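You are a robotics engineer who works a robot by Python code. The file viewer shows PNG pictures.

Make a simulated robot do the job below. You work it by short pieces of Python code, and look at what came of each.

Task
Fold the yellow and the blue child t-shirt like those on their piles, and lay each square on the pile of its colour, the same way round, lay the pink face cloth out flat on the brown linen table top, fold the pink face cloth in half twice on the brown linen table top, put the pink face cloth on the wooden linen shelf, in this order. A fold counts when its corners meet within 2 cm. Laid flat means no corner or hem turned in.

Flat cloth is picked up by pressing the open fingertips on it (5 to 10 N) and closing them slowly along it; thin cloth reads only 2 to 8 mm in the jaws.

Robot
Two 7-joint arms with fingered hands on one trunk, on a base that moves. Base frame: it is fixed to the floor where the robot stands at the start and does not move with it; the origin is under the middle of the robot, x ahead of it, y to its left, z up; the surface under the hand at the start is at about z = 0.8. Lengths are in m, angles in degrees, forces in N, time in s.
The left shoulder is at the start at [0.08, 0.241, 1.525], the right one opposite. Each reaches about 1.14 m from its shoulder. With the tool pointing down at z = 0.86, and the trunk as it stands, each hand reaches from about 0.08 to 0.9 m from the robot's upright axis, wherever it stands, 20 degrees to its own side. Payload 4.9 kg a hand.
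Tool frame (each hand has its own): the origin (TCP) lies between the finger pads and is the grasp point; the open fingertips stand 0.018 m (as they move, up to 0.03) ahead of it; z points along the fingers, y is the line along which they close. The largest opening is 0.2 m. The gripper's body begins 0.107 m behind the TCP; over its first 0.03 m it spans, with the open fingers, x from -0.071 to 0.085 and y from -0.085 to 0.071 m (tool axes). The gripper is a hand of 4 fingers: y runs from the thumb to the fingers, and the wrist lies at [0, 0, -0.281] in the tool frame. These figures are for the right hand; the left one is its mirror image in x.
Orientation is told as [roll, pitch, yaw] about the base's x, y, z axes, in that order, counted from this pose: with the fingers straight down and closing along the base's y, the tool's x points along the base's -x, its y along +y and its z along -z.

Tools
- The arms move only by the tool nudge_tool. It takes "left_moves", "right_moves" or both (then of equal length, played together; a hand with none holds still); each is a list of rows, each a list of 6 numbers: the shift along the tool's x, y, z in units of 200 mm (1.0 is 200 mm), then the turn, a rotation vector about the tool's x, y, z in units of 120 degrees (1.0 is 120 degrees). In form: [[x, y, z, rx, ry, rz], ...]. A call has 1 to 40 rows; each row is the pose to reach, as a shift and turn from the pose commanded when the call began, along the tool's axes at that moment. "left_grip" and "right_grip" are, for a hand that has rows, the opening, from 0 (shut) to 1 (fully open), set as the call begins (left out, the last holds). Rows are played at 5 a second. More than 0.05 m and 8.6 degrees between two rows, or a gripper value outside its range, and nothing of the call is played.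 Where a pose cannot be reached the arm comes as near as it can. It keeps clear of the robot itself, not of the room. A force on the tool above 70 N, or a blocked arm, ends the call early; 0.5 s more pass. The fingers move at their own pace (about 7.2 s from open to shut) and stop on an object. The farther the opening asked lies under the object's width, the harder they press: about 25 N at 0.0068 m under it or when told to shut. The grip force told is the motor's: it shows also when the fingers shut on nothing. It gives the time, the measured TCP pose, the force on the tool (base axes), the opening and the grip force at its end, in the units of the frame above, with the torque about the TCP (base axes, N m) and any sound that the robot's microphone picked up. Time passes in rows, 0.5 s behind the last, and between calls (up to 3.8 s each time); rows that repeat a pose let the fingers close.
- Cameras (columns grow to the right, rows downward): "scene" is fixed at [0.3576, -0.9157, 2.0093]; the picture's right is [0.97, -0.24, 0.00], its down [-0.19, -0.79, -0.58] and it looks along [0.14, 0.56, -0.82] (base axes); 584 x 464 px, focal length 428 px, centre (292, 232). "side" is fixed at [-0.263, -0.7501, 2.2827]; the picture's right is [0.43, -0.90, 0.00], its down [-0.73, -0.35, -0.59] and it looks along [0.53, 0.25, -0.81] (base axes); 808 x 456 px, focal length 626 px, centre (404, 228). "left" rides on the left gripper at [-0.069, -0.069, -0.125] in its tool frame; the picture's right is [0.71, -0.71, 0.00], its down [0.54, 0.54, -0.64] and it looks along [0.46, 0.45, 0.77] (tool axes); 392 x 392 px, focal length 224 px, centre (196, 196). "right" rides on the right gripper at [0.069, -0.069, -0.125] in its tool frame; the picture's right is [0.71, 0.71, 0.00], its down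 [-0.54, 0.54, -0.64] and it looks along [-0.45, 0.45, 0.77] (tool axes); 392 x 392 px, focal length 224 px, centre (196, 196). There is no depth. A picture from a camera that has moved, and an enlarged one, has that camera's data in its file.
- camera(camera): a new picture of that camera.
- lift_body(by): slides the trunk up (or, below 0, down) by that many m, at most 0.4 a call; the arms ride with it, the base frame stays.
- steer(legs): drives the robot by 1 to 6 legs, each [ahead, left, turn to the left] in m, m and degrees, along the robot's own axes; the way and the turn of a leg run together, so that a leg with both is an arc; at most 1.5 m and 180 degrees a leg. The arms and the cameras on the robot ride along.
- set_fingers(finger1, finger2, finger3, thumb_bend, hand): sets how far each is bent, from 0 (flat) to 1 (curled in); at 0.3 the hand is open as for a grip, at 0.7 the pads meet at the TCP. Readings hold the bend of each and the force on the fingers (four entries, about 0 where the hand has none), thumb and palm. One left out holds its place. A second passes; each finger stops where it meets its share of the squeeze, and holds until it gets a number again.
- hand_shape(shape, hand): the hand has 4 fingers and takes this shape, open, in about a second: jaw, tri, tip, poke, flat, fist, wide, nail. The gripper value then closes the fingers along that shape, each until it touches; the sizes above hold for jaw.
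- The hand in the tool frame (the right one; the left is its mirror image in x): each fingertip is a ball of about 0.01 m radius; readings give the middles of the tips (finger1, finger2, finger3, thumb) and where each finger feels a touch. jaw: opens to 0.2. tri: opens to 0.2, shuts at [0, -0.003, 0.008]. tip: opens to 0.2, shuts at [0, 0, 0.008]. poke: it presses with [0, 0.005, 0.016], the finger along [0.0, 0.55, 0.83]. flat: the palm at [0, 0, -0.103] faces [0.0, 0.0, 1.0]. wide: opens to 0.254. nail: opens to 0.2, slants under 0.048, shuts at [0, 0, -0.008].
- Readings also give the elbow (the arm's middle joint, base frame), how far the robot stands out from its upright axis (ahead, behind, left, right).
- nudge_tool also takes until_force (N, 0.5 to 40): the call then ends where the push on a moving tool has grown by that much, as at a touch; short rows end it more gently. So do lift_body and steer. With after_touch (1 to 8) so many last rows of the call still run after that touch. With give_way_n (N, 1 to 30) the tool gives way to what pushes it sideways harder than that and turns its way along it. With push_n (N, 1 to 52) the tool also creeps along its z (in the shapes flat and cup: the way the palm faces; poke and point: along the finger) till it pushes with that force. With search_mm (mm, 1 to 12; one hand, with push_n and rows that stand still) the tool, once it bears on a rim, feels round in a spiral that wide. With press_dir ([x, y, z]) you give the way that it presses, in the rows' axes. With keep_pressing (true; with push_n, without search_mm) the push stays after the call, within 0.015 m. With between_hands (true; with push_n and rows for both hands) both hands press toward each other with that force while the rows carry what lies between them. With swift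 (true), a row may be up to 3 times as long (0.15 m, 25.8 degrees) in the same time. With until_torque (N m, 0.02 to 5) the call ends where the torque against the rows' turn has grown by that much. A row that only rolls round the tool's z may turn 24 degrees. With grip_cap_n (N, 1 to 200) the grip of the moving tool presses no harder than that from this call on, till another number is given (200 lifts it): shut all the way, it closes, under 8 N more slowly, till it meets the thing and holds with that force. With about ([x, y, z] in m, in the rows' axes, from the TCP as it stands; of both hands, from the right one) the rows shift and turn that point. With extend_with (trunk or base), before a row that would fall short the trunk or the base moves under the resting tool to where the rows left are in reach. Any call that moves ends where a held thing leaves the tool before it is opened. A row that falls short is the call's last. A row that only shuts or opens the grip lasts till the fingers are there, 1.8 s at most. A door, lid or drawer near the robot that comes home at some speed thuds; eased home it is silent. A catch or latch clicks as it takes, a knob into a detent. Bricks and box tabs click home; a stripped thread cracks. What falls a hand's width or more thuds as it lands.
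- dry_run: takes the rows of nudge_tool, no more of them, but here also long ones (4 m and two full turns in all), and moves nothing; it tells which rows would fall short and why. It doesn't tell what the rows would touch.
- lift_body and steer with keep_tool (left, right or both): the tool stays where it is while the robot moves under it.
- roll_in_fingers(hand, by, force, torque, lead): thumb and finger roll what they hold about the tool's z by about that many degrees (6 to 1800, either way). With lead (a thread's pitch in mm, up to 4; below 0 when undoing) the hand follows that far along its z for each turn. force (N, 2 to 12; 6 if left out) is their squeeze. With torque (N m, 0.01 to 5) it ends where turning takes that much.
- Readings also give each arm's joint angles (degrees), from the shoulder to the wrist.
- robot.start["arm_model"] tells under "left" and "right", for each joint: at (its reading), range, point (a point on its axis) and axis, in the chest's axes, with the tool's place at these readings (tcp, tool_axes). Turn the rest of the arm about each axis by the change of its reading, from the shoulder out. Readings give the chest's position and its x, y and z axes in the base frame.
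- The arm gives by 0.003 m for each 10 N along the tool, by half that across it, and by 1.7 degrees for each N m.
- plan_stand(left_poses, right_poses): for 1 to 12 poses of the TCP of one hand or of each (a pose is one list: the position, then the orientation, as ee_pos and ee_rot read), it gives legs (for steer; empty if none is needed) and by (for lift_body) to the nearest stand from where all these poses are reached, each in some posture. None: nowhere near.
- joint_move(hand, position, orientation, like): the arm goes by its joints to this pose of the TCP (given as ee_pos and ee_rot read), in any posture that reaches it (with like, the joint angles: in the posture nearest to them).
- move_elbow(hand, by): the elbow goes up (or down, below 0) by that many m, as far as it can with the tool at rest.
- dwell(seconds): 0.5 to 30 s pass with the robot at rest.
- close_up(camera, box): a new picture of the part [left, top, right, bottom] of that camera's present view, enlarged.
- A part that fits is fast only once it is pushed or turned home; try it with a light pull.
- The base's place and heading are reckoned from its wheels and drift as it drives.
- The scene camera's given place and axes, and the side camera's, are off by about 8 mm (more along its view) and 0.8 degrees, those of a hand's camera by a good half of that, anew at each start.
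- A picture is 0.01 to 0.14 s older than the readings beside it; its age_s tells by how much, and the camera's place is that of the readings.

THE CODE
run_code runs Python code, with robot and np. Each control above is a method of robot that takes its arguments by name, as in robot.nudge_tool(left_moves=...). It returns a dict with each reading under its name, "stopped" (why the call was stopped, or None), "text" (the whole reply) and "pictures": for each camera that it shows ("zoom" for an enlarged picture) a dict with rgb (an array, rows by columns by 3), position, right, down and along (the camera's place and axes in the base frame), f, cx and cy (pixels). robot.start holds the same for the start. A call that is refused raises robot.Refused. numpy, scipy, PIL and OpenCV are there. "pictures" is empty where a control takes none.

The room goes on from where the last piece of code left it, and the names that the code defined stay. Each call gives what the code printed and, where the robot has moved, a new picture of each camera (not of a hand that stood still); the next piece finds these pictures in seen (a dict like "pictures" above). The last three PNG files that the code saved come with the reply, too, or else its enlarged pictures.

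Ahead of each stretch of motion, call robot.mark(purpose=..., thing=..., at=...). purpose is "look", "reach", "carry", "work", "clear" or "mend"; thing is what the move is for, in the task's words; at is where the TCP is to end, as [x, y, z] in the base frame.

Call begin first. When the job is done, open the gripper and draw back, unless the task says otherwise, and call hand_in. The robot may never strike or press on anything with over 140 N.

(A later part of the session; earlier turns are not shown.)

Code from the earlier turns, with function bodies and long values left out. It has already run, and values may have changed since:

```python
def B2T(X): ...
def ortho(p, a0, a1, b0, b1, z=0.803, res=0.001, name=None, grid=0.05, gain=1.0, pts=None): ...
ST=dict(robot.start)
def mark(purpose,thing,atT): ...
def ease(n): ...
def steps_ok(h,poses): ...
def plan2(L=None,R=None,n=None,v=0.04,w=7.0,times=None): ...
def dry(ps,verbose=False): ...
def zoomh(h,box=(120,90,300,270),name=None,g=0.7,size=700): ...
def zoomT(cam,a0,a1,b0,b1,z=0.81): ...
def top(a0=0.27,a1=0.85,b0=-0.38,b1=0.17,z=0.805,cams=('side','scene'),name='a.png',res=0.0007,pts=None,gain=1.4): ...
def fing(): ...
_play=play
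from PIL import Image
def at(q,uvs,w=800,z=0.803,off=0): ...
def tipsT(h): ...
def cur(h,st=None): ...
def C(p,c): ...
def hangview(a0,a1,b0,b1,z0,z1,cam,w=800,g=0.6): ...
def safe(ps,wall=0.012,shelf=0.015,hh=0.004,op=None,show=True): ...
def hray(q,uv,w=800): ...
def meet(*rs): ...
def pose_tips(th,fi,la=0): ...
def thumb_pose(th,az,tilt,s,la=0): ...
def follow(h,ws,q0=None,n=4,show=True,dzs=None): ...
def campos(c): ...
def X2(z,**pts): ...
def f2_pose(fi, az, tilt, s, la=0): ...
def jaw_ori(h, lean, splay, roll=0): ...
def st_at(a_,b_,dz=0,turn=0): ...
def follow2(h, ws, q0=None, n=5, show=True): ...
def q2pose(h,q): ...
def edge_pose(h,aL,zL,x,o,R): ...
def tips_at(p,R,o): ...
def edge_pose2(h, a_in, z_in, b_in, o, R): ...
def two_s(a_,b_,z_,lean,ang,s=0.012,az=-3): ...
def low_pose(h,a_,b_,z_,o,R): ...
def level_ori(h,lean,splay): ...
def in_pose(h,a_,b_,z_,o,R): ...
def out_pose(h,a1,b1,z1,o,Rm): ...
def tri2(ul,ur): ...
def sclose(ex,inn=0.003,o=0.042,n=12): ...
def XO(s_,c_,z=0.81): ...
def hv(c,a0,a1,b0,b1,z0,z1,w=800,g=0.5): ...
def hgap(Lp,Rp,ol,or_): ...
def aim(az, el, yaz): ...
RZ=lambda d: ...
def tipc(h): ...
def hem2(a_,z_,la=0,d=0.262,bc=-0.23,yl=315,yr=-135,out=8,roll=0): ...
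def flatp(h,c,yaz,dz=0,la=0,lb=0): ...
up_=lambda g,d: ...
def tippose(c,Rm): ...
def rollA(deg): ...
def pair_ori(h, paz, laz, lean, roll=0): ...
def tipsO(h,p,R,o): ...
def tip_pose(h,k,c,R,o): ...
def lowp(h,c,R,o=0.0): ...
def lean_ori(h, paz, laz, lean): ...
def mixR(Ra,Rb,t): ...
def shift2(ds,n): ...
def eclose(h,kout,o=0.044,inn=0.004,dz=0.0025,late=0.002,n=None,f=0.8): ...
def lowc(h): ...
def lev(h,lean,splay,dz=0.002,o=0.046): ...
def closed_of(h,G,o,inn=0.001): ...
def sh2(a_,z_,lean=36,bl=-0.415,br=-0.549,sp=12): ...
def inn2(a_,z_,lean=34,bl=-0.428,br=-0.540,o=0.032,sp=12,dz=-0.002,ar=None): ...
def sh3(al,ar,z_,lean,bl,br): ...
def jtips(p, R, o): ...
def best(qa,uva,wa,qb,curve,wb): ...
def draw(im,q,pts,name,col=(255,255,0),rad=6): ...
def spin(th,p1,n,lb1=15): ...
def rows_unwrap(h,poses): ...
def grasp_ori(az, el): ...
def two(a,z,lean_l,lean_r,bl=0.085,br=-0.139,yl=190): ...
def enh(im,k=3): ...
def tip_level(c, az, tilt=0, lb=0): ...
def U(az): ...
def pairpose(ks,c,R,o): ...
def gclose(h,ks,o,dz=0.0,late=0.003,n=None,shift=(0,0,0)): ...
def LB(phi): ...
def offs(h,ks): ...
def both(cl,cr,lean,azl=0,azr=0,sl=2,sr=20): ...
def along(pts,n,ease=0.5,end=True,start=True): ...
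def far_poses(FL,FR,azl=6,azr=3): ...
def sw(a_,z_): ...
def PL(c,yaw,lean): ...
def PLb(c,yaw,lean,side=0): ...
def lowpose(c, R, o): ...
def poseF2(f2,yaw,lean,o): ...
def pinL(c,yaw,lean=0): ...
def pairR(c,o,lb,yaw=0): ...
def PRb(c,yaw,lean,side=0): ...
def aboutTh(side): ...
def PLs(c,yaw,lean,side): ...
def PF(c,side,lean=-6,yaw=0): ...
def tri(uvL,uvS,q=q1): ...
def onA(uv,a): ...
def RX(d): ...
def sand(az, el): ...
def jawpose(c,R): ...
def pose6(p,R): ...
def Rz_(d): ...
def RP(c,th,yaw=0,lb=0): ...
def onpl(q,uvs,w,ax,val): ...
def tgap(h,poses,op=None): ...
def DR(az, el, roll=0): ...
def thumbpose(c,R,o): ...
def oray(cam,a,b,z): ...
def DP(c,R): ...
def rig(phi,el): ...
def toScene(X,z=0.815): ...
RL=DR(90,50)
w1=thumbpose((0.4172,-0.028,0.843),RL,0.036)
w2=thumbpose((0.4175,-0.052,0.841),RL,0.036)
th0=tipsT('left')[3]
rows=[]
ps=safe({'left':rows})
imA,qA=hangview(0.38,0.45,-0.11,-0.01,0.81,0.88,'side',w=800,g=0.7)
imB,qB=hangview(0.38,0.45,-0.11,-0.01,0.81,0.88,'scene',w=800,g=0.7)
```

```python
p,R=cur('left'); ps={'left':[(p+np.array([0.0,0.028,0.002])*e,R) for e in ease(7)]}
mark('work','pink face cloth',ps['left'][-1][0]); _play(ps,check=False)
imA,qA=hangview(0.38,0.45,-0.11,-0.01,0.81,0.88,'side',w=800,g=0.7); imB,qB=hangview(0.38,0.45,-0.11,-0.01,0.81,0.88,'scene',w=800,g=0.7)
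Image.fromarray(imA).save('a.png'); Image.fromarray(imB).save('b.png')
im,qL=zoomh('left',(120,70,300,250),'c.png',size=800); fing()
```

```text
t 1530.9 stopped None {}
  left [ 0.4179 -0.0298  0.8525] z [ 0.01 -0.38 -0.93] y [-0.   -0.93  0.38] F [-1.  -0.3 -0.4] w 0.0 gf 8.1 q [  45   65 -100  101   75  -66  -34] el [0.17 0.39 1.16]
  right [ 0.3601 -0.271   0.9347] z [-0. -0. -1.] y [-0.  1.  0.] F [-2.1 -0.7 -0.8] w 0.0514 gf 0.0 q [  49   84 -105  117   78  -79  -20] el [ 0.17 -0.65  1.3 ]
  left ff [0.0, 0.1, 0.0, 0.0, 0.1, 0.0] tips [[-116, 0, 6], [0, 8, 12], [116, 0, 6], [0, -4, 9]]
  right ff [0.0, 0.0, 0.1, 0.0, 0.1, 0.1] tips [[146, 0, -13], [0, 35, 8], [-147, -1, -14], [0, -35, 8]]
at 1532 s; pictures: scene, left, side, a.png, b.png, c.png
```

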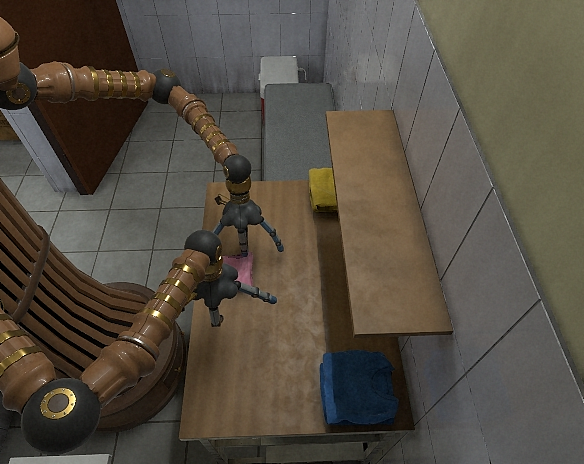

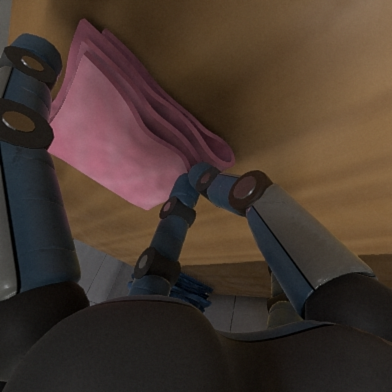

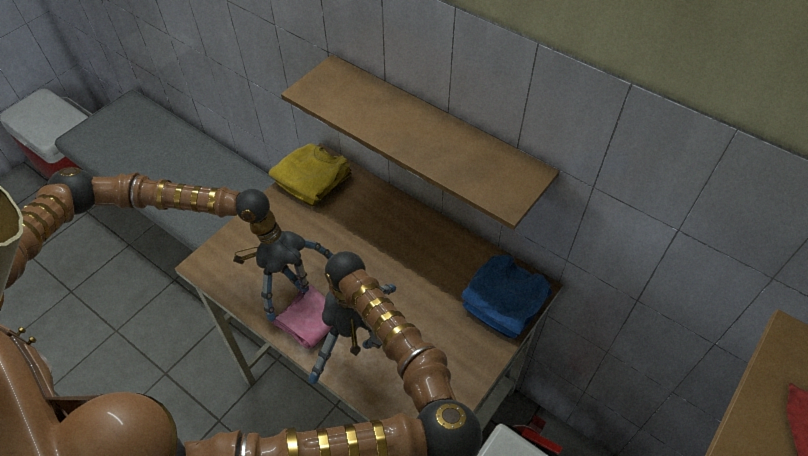

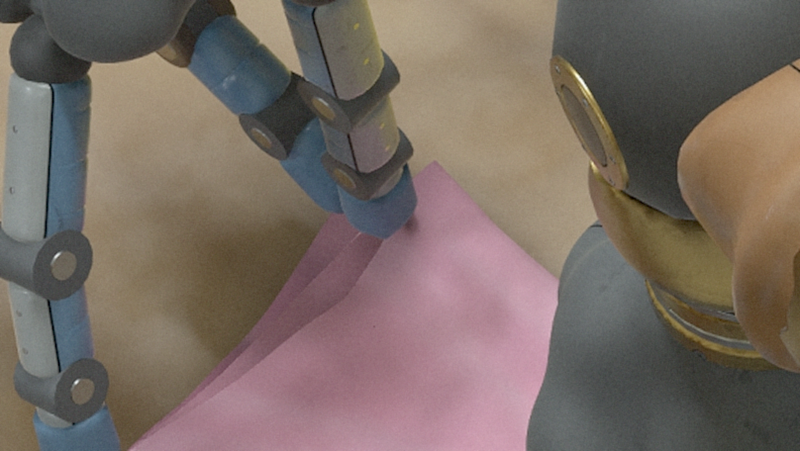

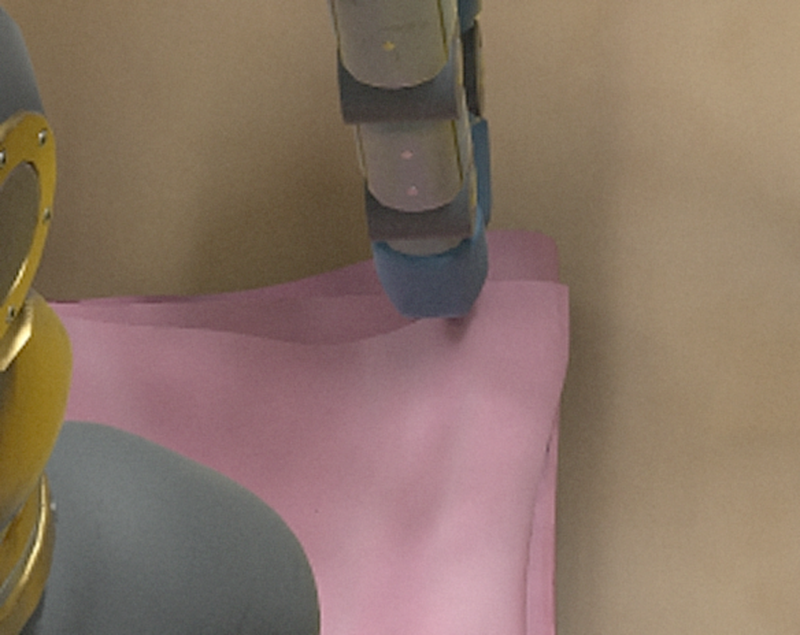

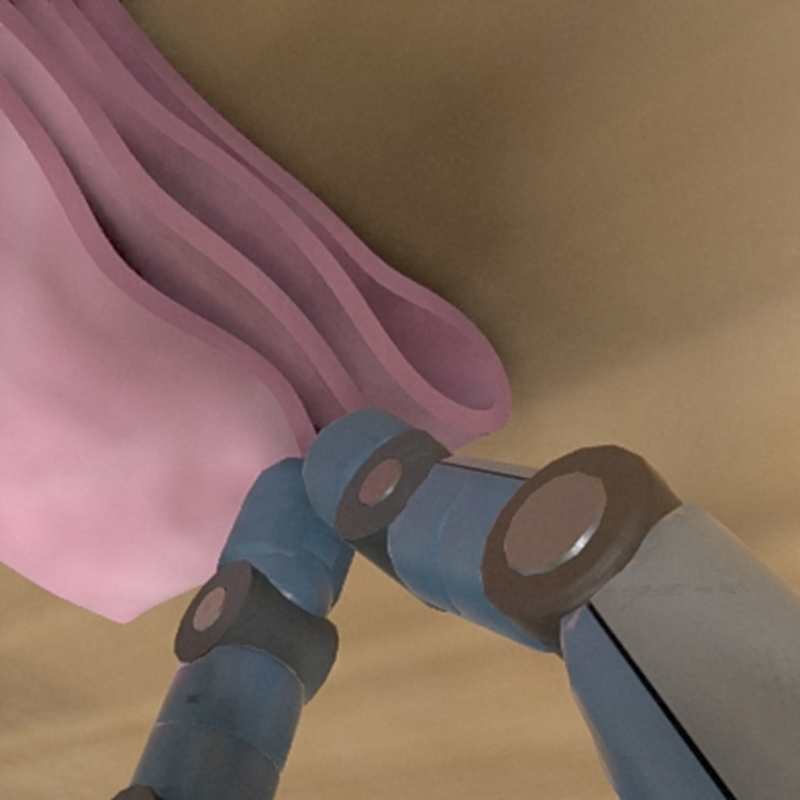

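```python
p,R=cur('left')
for Rg in(DR(180,92),DR(0,88)):
    tg=(np.array([0.42,-0.058,0.888]),Rg)
    ps=plan2(L=[(p+[0,0.012,0.022],mixR(R,Rg,0.12)),(np.array([0.42,-0.035,0.89]),mixR(R,Rg,0.6)),tg],w=8)
    try:
        safe(ps,op=0.04); print(tgap('left',ps['left'],0.04).min(),dry(ps))
    except AssertionError: print('unsafe')
print(ST["left joints allow a turn about the tool's z of"],ST['left_joint angles'])
```

```text
left 14 rows; wall gap 0.300 shelf gap 0.201 zmin 0.834
hand-hand gap 0.021
0.034 True
left 14 rows; wall gap 0.299 shelf gap 0.184 zmin 0.834
hand-hand gap 0.042
0.034 True
[140.0, -220.0] [45.0, 65.1, -100.1, 101.0, 75.2, -66.5, -33.5]
at 1534 s; pictures: scene, side
```

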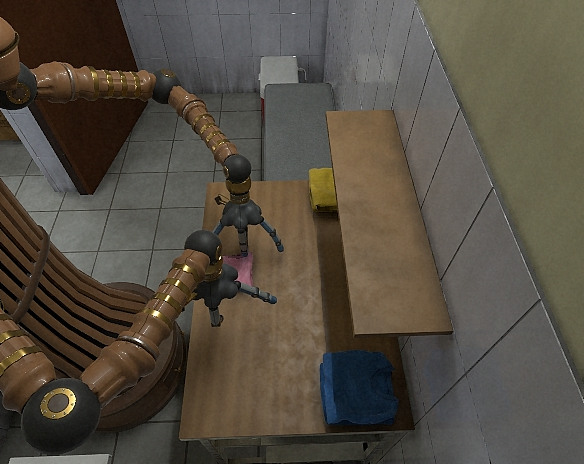

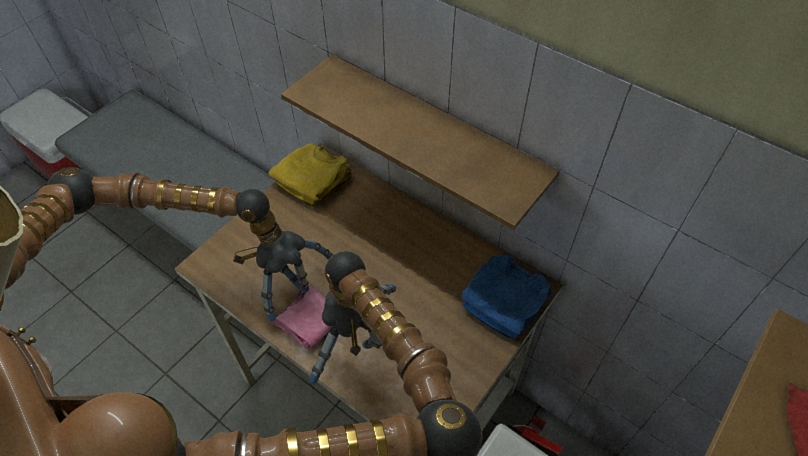

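```python
Rg=DR(0,78); tg=(np.array([0.424,-0.056,0.89]),Rg)
ps=plan2(L=[(p+[0,0.012,0.022],mixR(R,Rg,0.12)),(np.array([0.42,-0.035,0.892]),mixR(R,Rg,0.6)),tg],w=8); safe(ps,op=0.04)
mark('mend','pink face cloth',tg[0]); _play(ps,lg=0.22)
qs=top(0.24,0.52,-0.26,0.06,z=0.815,res=0.0004)
im,qL=zoomh('left',(100,60,300,260),'b.png',size=800); print(tipsT('left'))
```

```text
left 14 rows; wall gap 0.299 shelf gap 0.148 zmin 0.833
hand-hand gap 0.052
t 1537.0 stopped None {}
  left [ 0.4237 -0.0567  0.8905] z [-0.21  0.   -0.98] y [-0.98 -0.    0.21] F [-0.8  0.  -0.6] w 0.0439 gf 0.1 q [  24   77 -100   87   88  -85 -116] el [0.27 0.27 1.25]
  right [ 0.3602 -0.2717  0.9346] z [-0. -0. -1.] y [-0.  1.  0.] F [-1.9 -0.9 -0.6] w 0.0514 gf 0.1 q [  49   84 -105  117   77  -79  -20] el [ 0.17 -0.65  1.3 ]
[[ 0.42672002  0.08920471  0.90396692]
 [ 0.39060601 -0.05624487  0.88927047]
 [ 0.42616    -0.20279107  0.90225025]
 [ 0.45233643 -0.05689756  0.8757169 ]]
at 1537 s; pictures: scene, left, side, a.png, b.png
```

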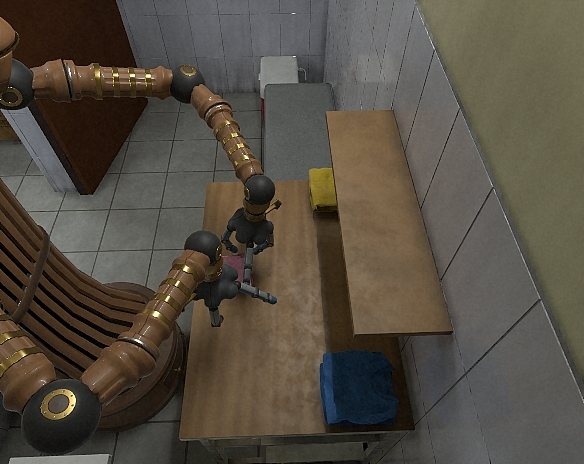

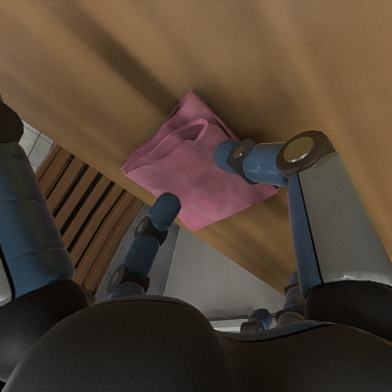

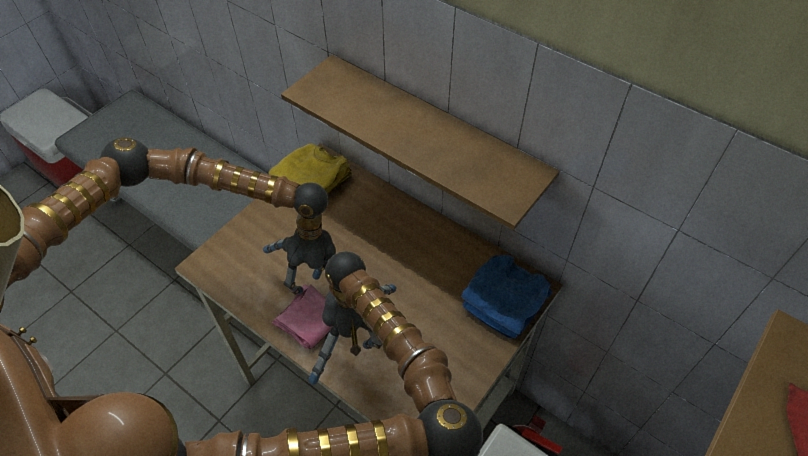

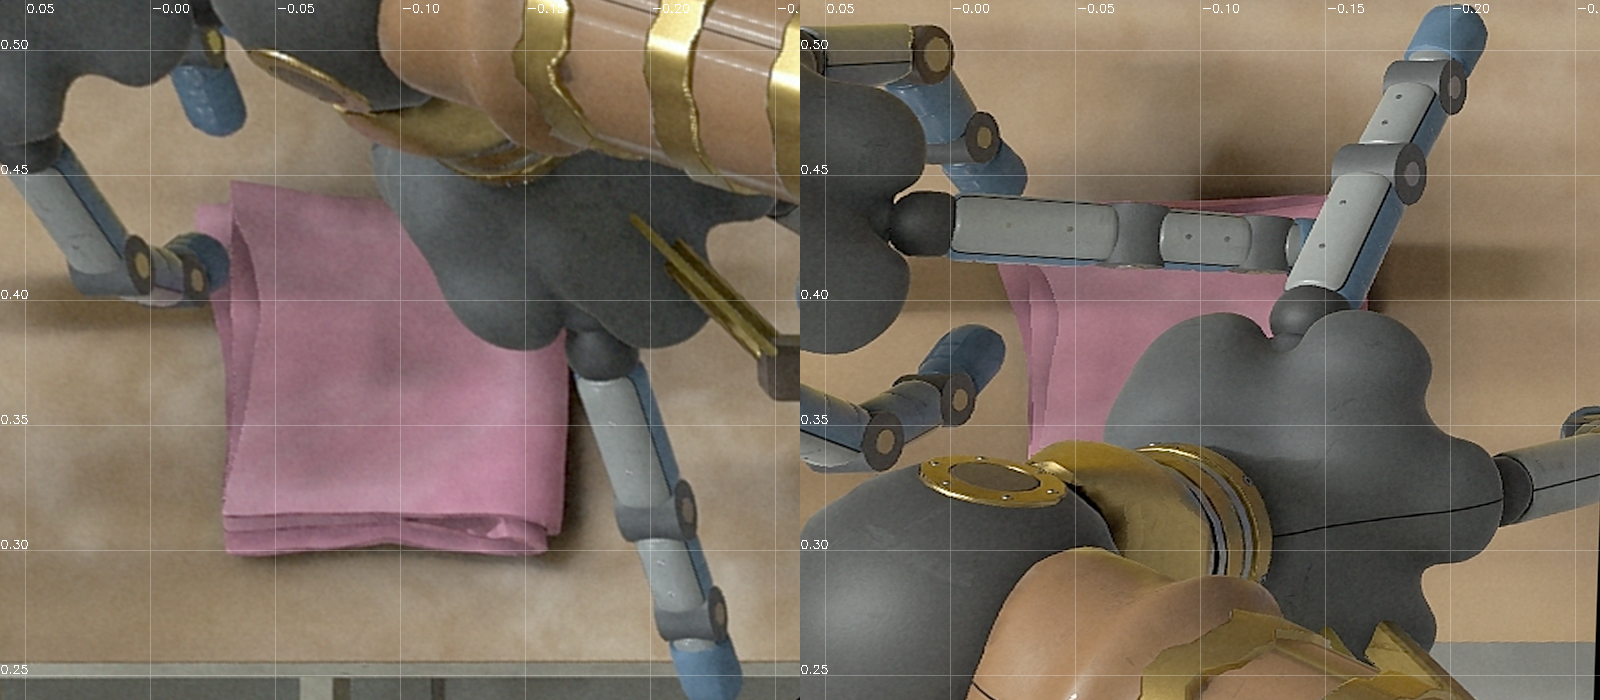

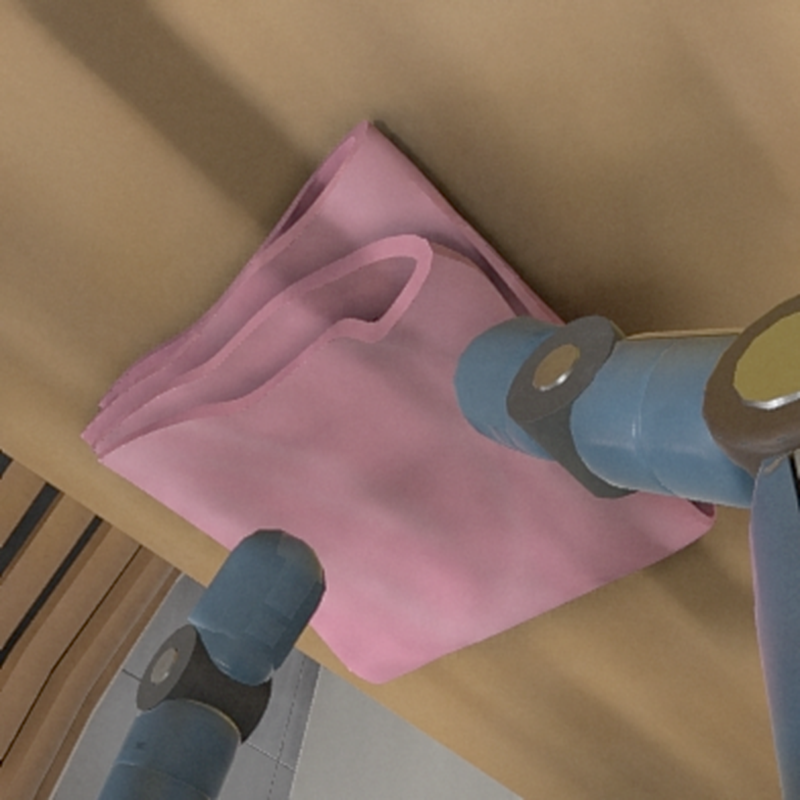

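```python
ql4=C(qL,'left'); print(B2T(ql4['position']).round(3))
print('upper nose',meet(hray(ql4,(425,243)),oray('side',0.447,-0.033,0.815)))
print('lower nose',meet(hray(ql4,(368,123)),oray('side',0.438,-0.018,0.815)))
print(onpl(ql4,[(425,243),(405,300),(380,335),(340,325),(235,410),(385,243),(290,290)],800,1,-0.046))
```

```text
[0.522 0.015 1.002]
upper nose (array([ 0.4401, -0.0409,  0.8319]), [0.001, 0.001])
lower nose (array([ 0.4393, -0.0178,  0.813 ]), [0.001, 0.001])
[[ 0.4307 -0.046   0.8141]
 [ 0.4282 -0.046   0.8351]
 [ 0.422  -0.046   0.8423]
 [ 0.4027 -0.046   0.8205]
 [ 0.3585 -0.046   0.8193]
 [ 0.4127 -0.046   0.7933]
 [ 0.3633 -0.046   0.7644]]
at 1537 s; pictures: none, as the robot has not moved
```

```python
Rg=DR(0,72); tg=thumbpose((0.456,-0.064,0.8265),Rg,0.044)
ps=safe(plan2(L=[tg],n=7))
mark('reach','pink face cloth',tg[0]); _play(ps); print(tipsT('left'))
imA,qA=hangview(0.38,0.47,-0.11,-0.01,0.81,0.88,'side',w=800,g=0.7); Image.fromarray(imA).save('a.png')
im,qL=zoomh('left',(110,60,290,240),'b.png',size=800)
```

```text
left 7 rows; wall gap 0.312 shelf gap 0.130 zmin 0.817
hand-hand gap 0.054
t 1538.8 stopped None {}
  left [ 0.4281 -0.064   0.8439] z [-0.31 -0.   -0.95] y [-0.95  0.    0.31] F [-0.   0.2 -0.7] w 0.0439 gf 0.0 q [  20   73 -100   76   91  -86 -123] el [0.27 0.24 1.22]
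  right [ 0.3601 -0.2718  0.9346] z [-0. -0. -1.] y [-0.  1.  0.] F [-1.8 -1.  -0.6] w 0.0514 gf 0.1 q [  49   84 -105  117   77  -79  -20] el [ 0.17 -0.65  1.3 ]
[[ 0.4326584   0.08203545  0.85597754]
 [ 0.39504146 -0.06343476  0.84601902]
 [ 0.43152113 -0.20996345  0.85635957]
 [ 0.455085   -0.06430839  0.8263015 ]]
at 1539 s; pictures: scene, left, side, a.png, b.png
```

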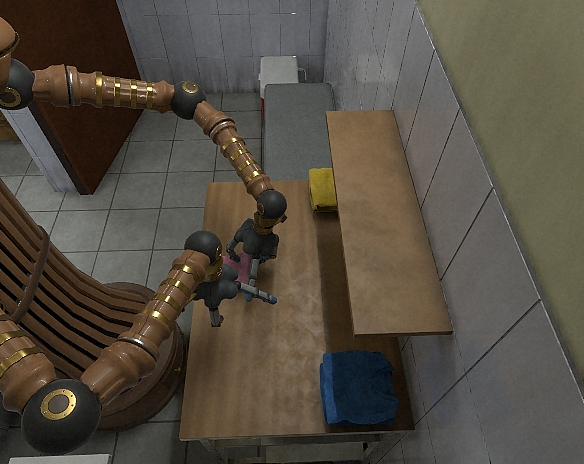

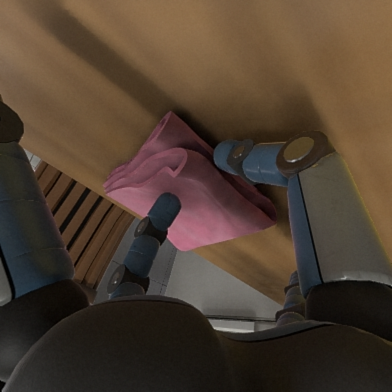

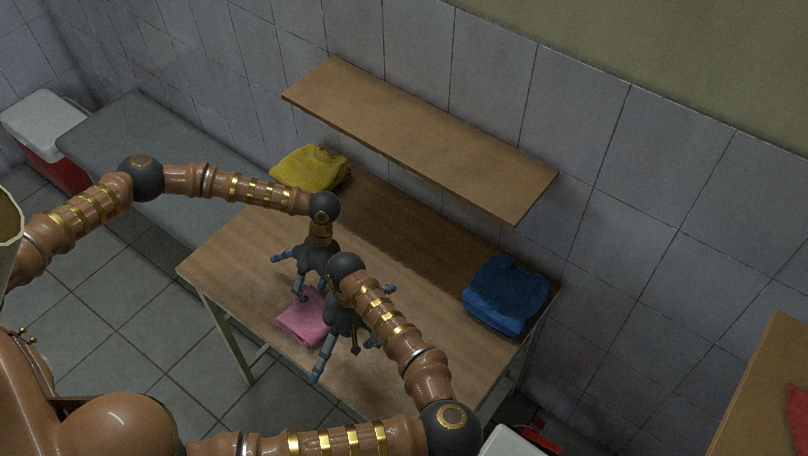

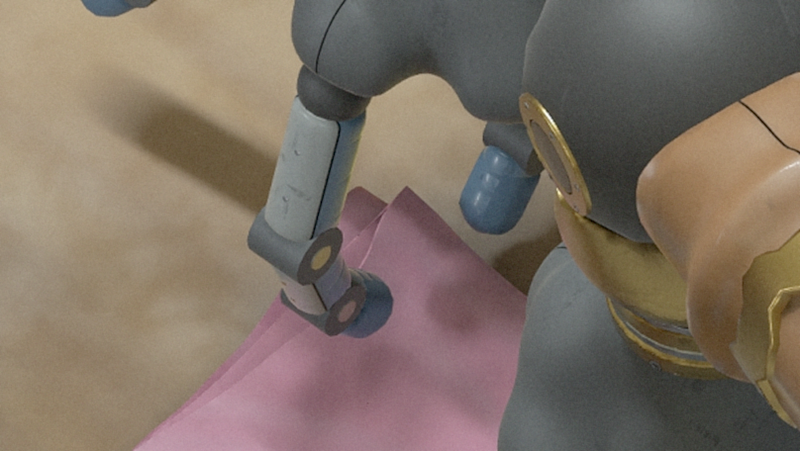

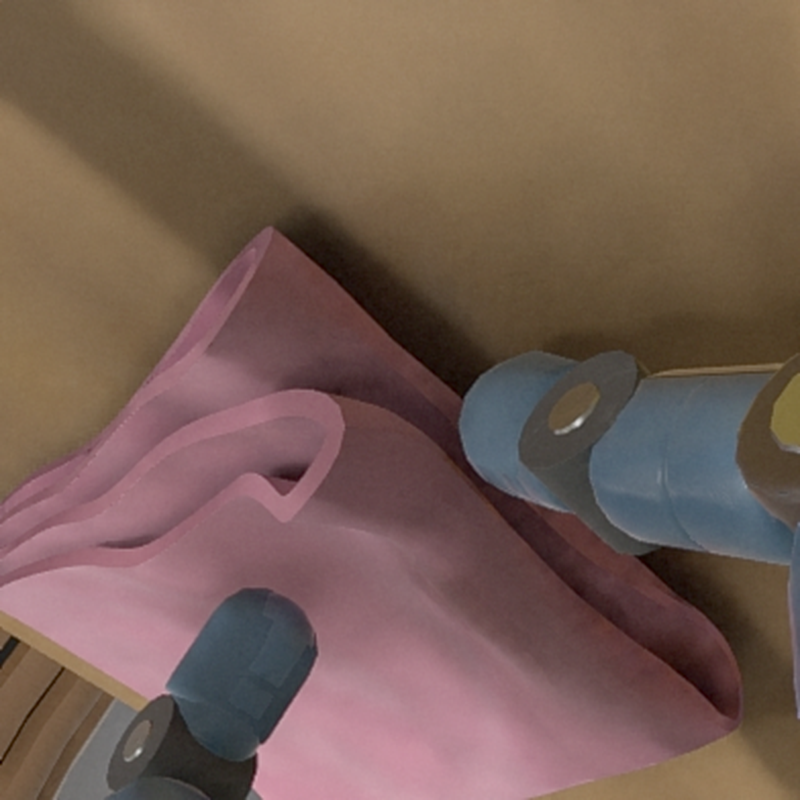

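```python
ql5=C(qL,'left')
for nm,a_,b_ in(('top kink',(380,340),(288,521)),('dip',(345,330),(250,488)),('nose',(428,243),(338,402)),('lower nose',(368,121),(272,226))):
    print(nm,meet(hray(ql4,a_),hray(ql5,b_)))
```

```text
top kink (array([ 0.4181, -0.0485,  0.8377]), [0.0002, 0.0002])
dip (array([ 0.4067, -0.045 ,  0.8268]), [0.0006, 0.0006])
nose (array([ 0.4388, -0.0402,  0.8301]), [0.0009, 0.0009])
lower nose (array([ 0.4379, -0.0186,  0.8073]), [0.0007, 0.0007])
at 1539 s; pictures: none, as the robot has not moved
```

```python
Rg2=DR(0,78)
def CP(c,R): return (np.array(c,float)-R[:,2]*0.008,R)
rows=[CP((0.4255,-0.065,0.832),mixR(Rg,Rg2,0.7)),CP((0.4255,-0.065,0.8305),Rg2)]+[CP(np.array([0.4255,-0.065,0.8305])+np.array([-0.003,0,0.006])*min(1,i/6),Rg2) for i in range(1,9)]
_play({'left':rows},lg=0.0,grip_cap_n=8,check=False); fing(); print(tipsT('left'))
imA,qA=hangview(0.38,0.47,-0.11,-0.01,0.81,0.88,'side',w=800,g=0.7); Image.fromarray(imA).save('a.png')
im,qL=zoomh('left',(110,70,290,250),'b.png',size=800)
```

```text
t 1542.0 stopped None {}
  left [ 0.4239 -0.0648  0.8445] z [-0.21  0.   -0.98] y [-0.98  0.    0.21] F [ 0.6 -0.6 -1.4] w 0.0 gf 8.2 q [  22   74 -102   83   86  -82 -118] el [0.27 0.26 1.23]
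  right [ 0.36   -0.2716  0.9346] z [-0. -0. -1.] y [-0.  1.  0.] F [-1.9 -1.2 -0.8] w 0.0514 gf 0.0 q [  49   84 -105  117   78  -79  -20] el [ 0.17 -0.65  1.3 ]
  left ff [0.1, 0.0, 0.0, 0.0, 0.0, 0.0] tips [[-117, 0, 5], [-1, 14, 12], [117, 0, 6], [0, -6, 11]]
  right ff [0.0, 0.0, 0.1, 0.0, 0.1, 0.1] tips [[146, 0, -13], [0, 35, 8], [-147, -1, -14], [0, -35, 8]]
[[ 0.42283979  0.05202914  0.84016282]
 [ 0.40742458 -0.06412928  0.83570493]
 [ 0.42292325 -0.18216634  0.83831685]
 [ 0.42784009 -0.06475258  0.83217247]]
at 1542 s; pictures: scene, left, side, a.png, b.png
```

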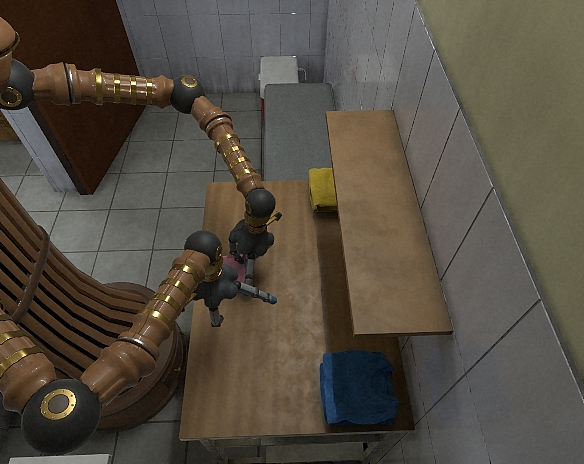

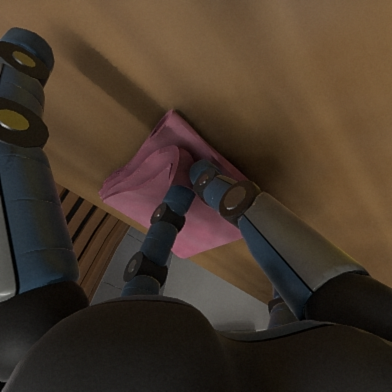

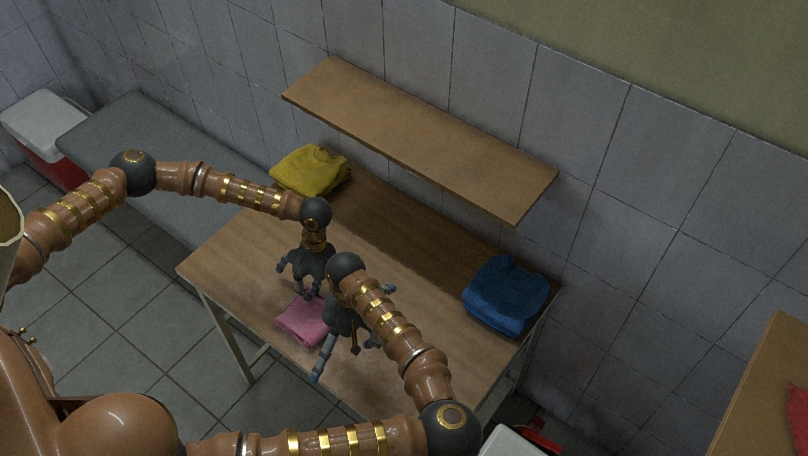

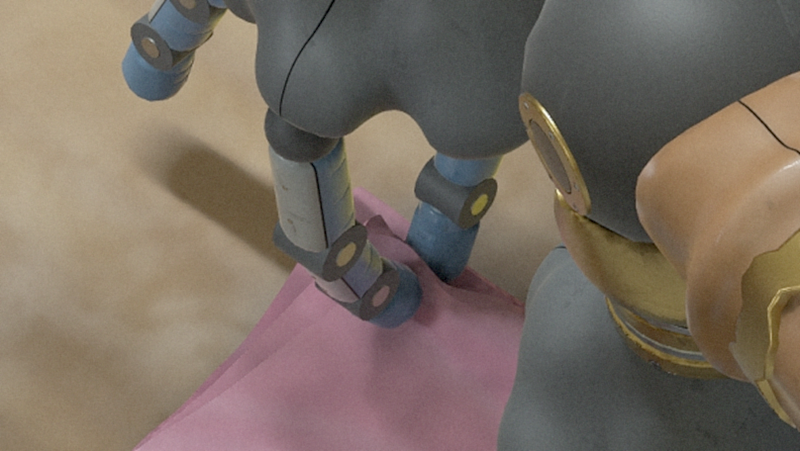

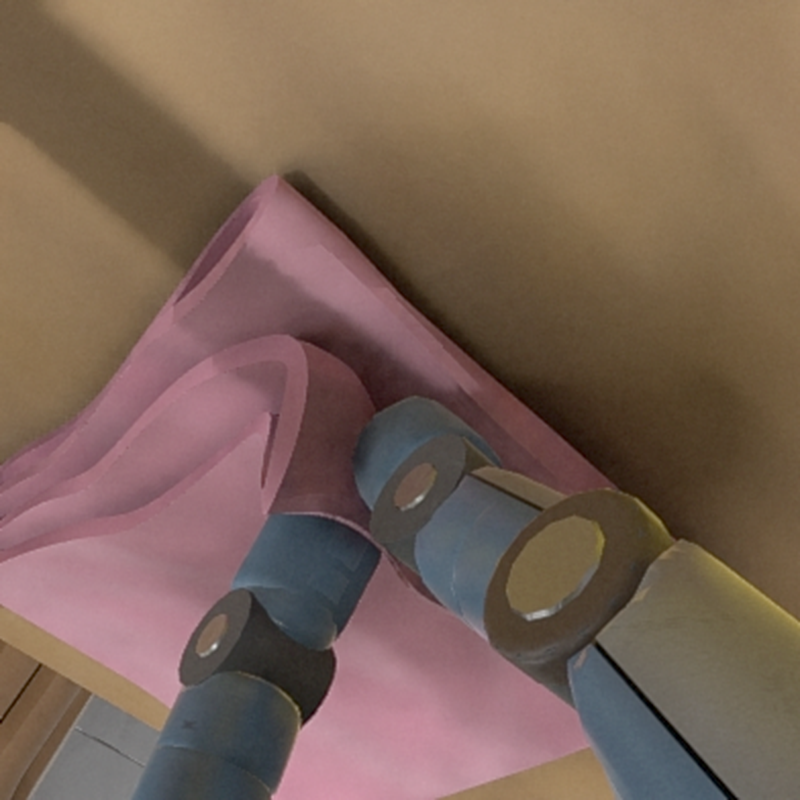

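```python
p,R=cur('left')
ps=plan2(L=[(p+[0.001,0.005,0.006],R),(p+[0.003,0.026,0.007],R)],n=9)
mark('work','pink face cloth',ps['left'][-1][0]); _play(ps,check=False)
qs=top(0.24,0.52,-0.26,0.06,z=0.815,res=0.0004)
im,qL=zoomh('left',(80,70,290,280),'b.png',size=800)
im,qR=zoomh('right',(200,140,360,300),'c.png',size=800)
```

```text
t 1544.3 stopped None {}
  left [ 0.4271 -0.0382  0.8512] z [-0.21  0.   -0.98] y [-0.98  0.    0.21] F [-0.6  0.6  0.1] w 0.0 gf 8.0 q [  25   75 -102   84   86  -82 -119] el [0.26 0.28 1.24]
  right [ 0.3601 -0.2715  0.9346] z [-0. -0. -1.] y [-0.  1.  0.] F [-2.  -1.2 -0.6] w 0.0514 gf 0.1 q [  49   84 -105  117   77  -79  -20] el [ 0.17 -0.65  1.3 ]
at 1545 s; pictures: scene, left, side, a.png, b.png, c.png
```

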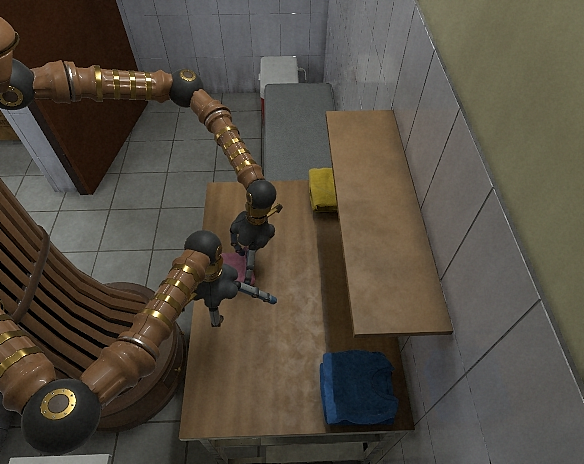

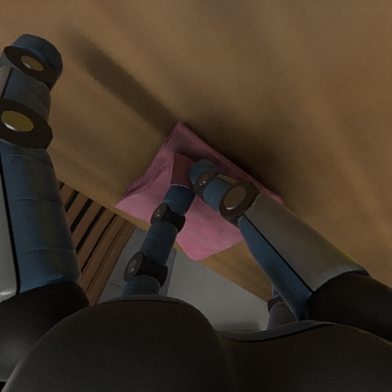

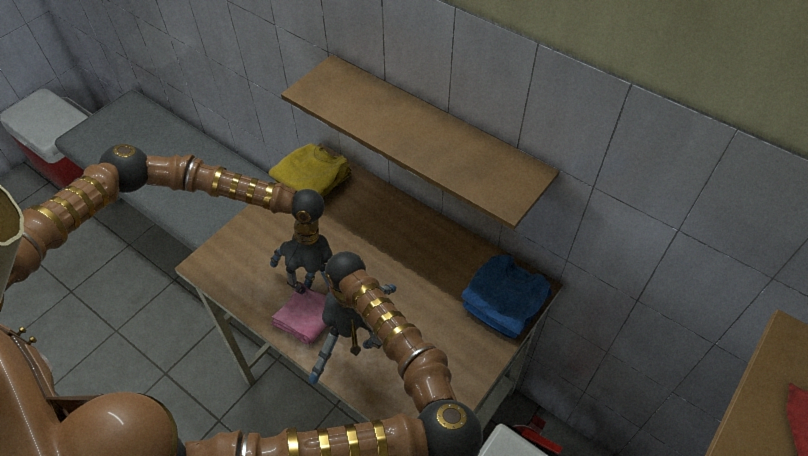

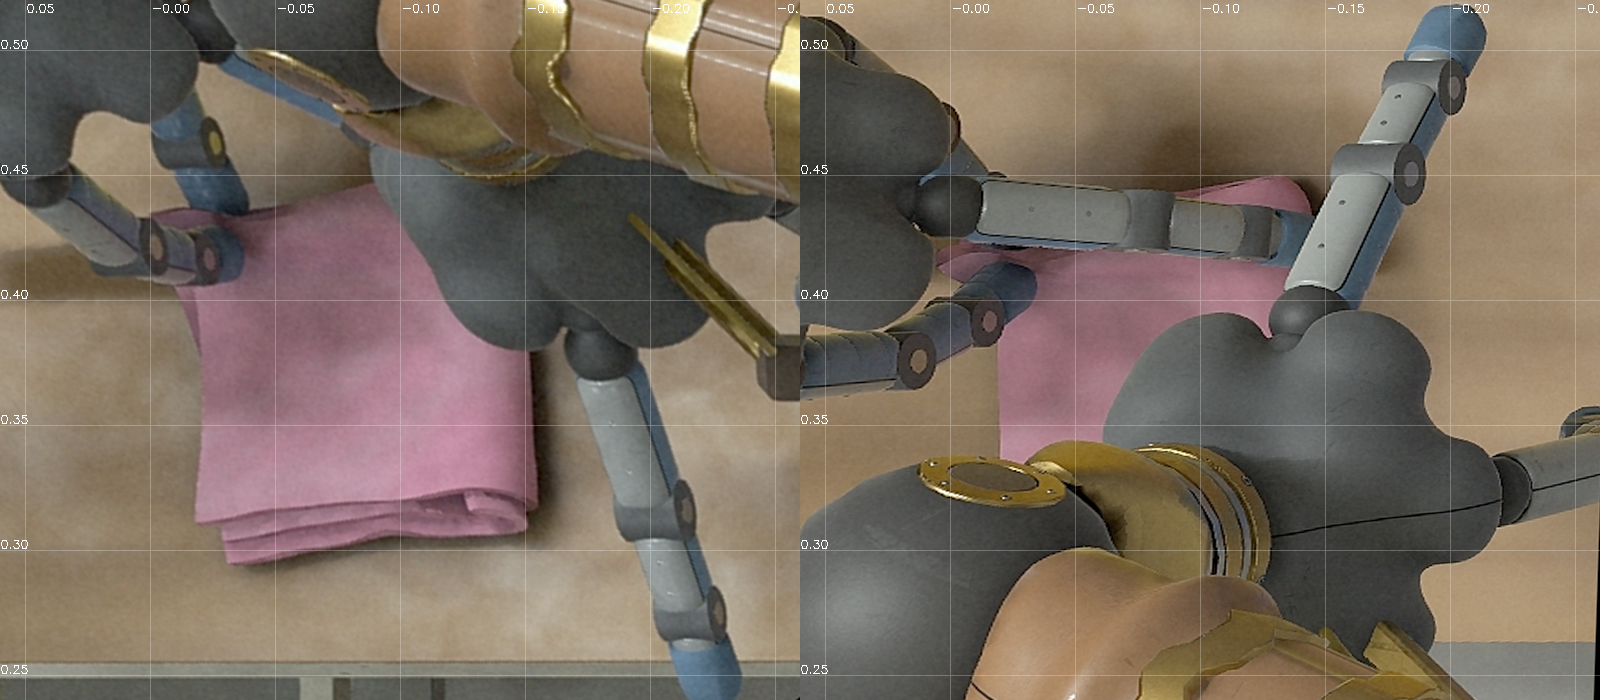

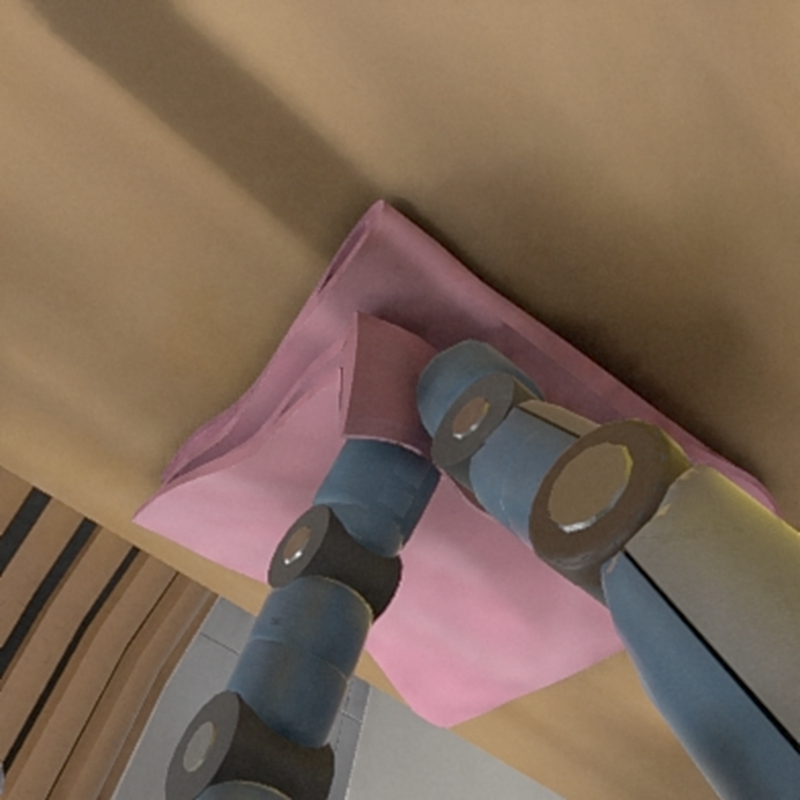

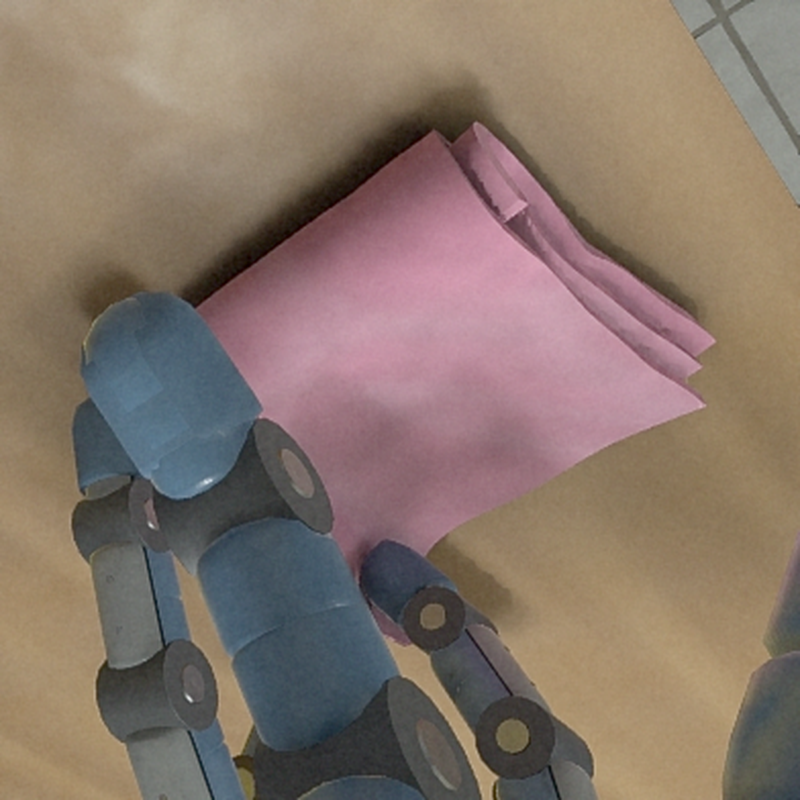

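```python
ql6=C(qL,'left'); qr6=C(qR,'right')
qz=zoomT('side',0.27,0.35,-0.07,0.01,0.815); A_=ortho(qz,0.27,0.35,-0.07,0.01,z=0.815,res=0.0001,grid=0.01,gain=1.4)
qz2=zoomT('side',0.38,0.46,-0.06,0.02,0.815); B_=ortho(qz2,0.38,0.46,-0.06,0.02,z=0.815,res=0.0001,grid=0.01,gain=1.4)
Image.fromarray(np.hstack([A_[:800,:800],B_[:800,:800]])).save('a.png')
print('top',at(qr6,[(705,405)],800,0.8245),at(ql6,[(133,521)],800,0.8245),meet(hray(qr6,(705,405)),hray(ql6,(133,521))))
print('third',at(qr6,[(701,368)],800,0.8185),'second',at(qr6,[(716,341)],800,0.811))
print('lower nose',at(ql6,[(381,200)],800,0.8075),at(ql6,[(381,200)],800,0.813))
for z in(0.825,0.83,0.835): print('upper lower-nose',z,at(ql6,[(358,312)],800,z))
for z in(0.845,0.85,0.855): print('upper top',z,at(ql6,[(343,435)],800,z))
im,qL7=zoomh('left',(105,170,155,220),'b.png',size=800)
```

```text
top [[ 0.3093 -0.0204  0.8245]] [[ 0.311  -0.0191  0.8245]] (array([ 0.3094, -0.0194,  0.8237]), [0.0002, 0.0002])
third [[ 0.3041 -0.0284  0.8185]] second [[ 0.2967 -0.0265  0.811 ]]
lower nose [[ 0.4333 -0.0043  0.8075]] [[ 0.4366 -0.0029  0.813 ]]
upper lower-nose 0.825 [[ 0.4208 -0.0135  0.825 ]]
upper lower-nose 0.83 [[ 0.4247 -0.0118  0.83  ]]
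upper lower-nose 0.835 [[ 0.4285 -0.01    0.835 ]]
upper top 0.845 [[ 0.4096 -0.0246  0.845 ]]
upper top 0.85 [[ 0.4145 -0.0221  0.85  ]]
upper top 0.855 [[ 0.4194 -0.0196  0.855 ]]
at 1545 s; pictures: a.png, b.png
```

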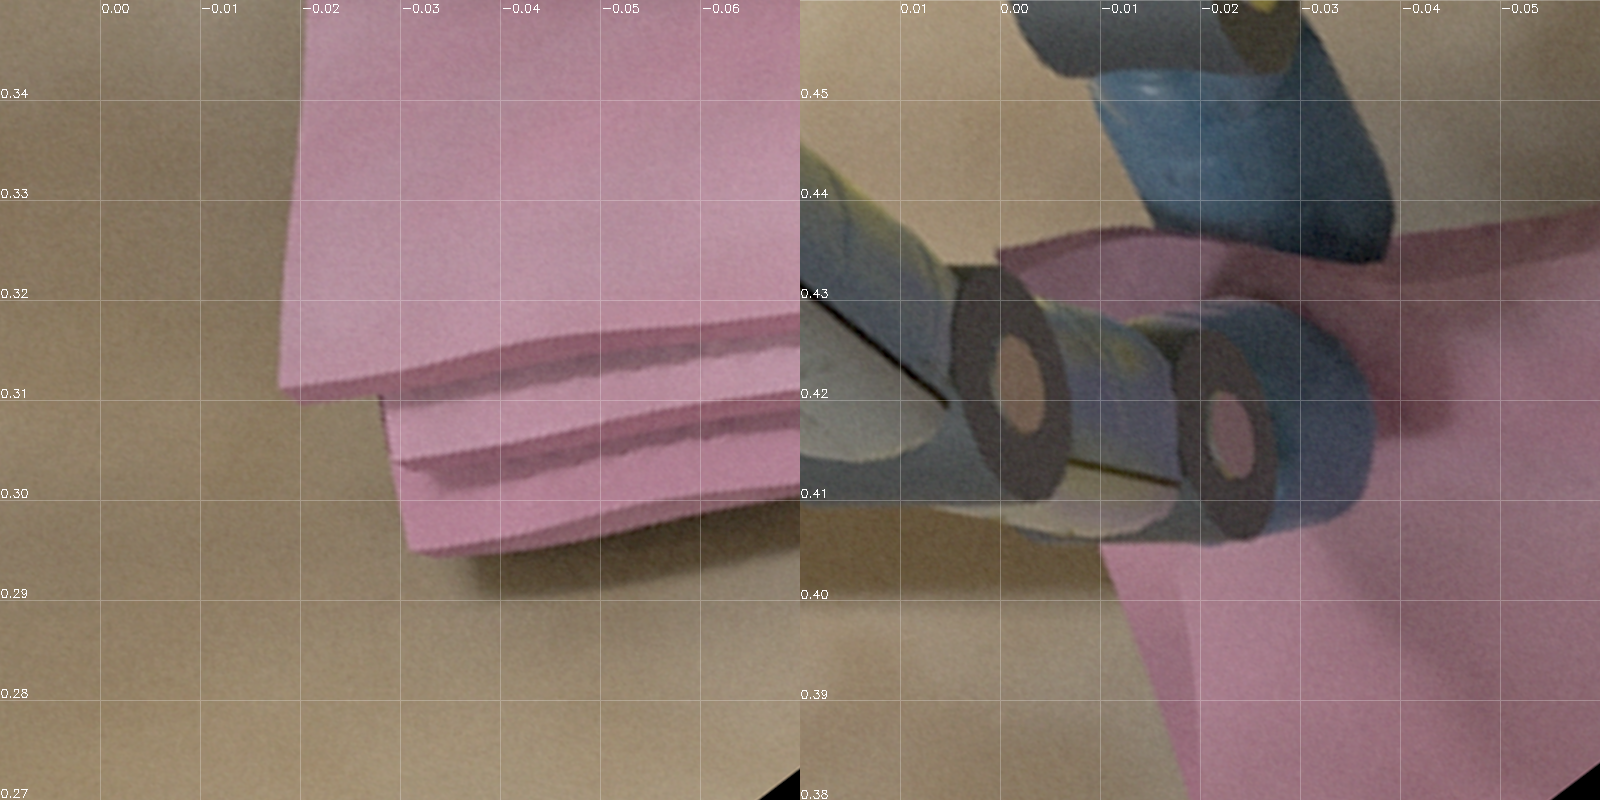

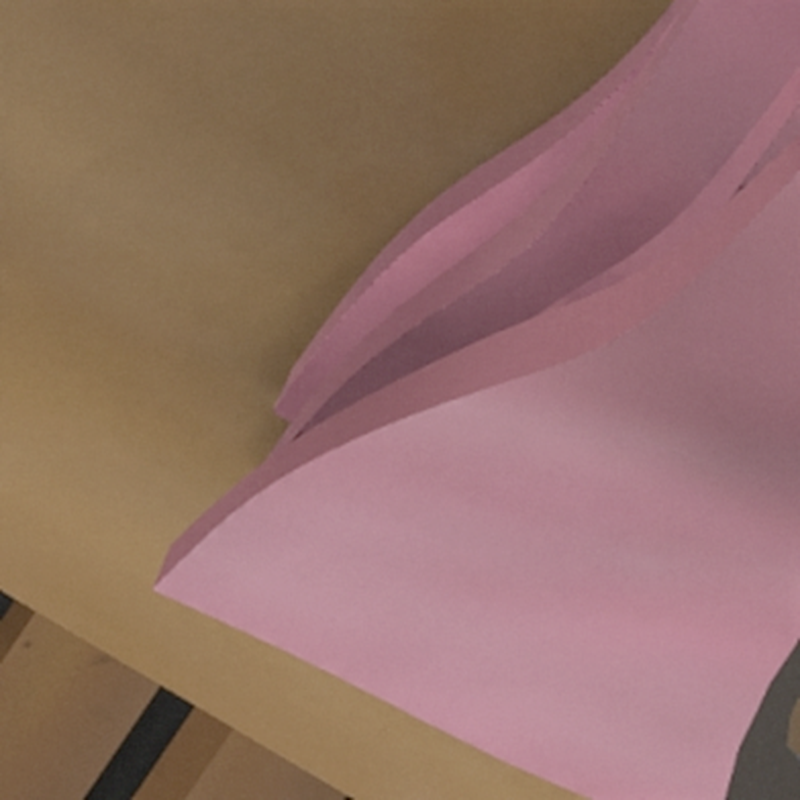

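```python
p,R=cur('left')
rows=[(p+np.array(d),R) for d in([0,0.001,-0.002],[0,0.001,-0.003],[0,0.001,-0.003],[0,0.001,-0.002],[0,0.001,0.002],[0,0.002,0.012],[0,0.006,0.028],[-0.003,0.018,0.046],[-0.008,0.036,0.06],[-0.012,0.05,0.066])]
mark('clear','pink face cloth',rows[-1][0]); _play(safe({'left':rows},op=0.04),lg=0.2)
qs=top(0.24,0.52,-0.26,0.06,z=0.815,res=0.0004)
im,qL=zoomh('left',(100,70,280,250),'b.png',size=800)
im,qR=zoomh('right',(200,140,360,300),'c.png',size=800)
```

```text
left 10 rows; wall gap 0.326 shelf gap 0.146 zmin 0.824
hand-hand gap 0.065
t 1547.8 stopped None {}
  left [0.4145 0.0124 0.9169] z [-0.21  0.   -0.98] y [-0.98 -0.    0.21] F [ 1.  -0.3 -1.4] w 0.0394 gf 0.1 q [  33   79 -100   94   89  -86 -118] el [0.24 0.34 1.27]
  right [ 0.3601 -0.2711  0.9346] z [-0. -0. -1.] y [-0.  1.  0.] F [-1.7 -1.4 -0.9] w 0.0514 gf 0.1 q [  49   84 -105  117   77  -79  -20] el [ 0.17 -0.65  1.3 ]
at 1548 s; pictures: scene, left, side, a.png, b.png, c.png
```

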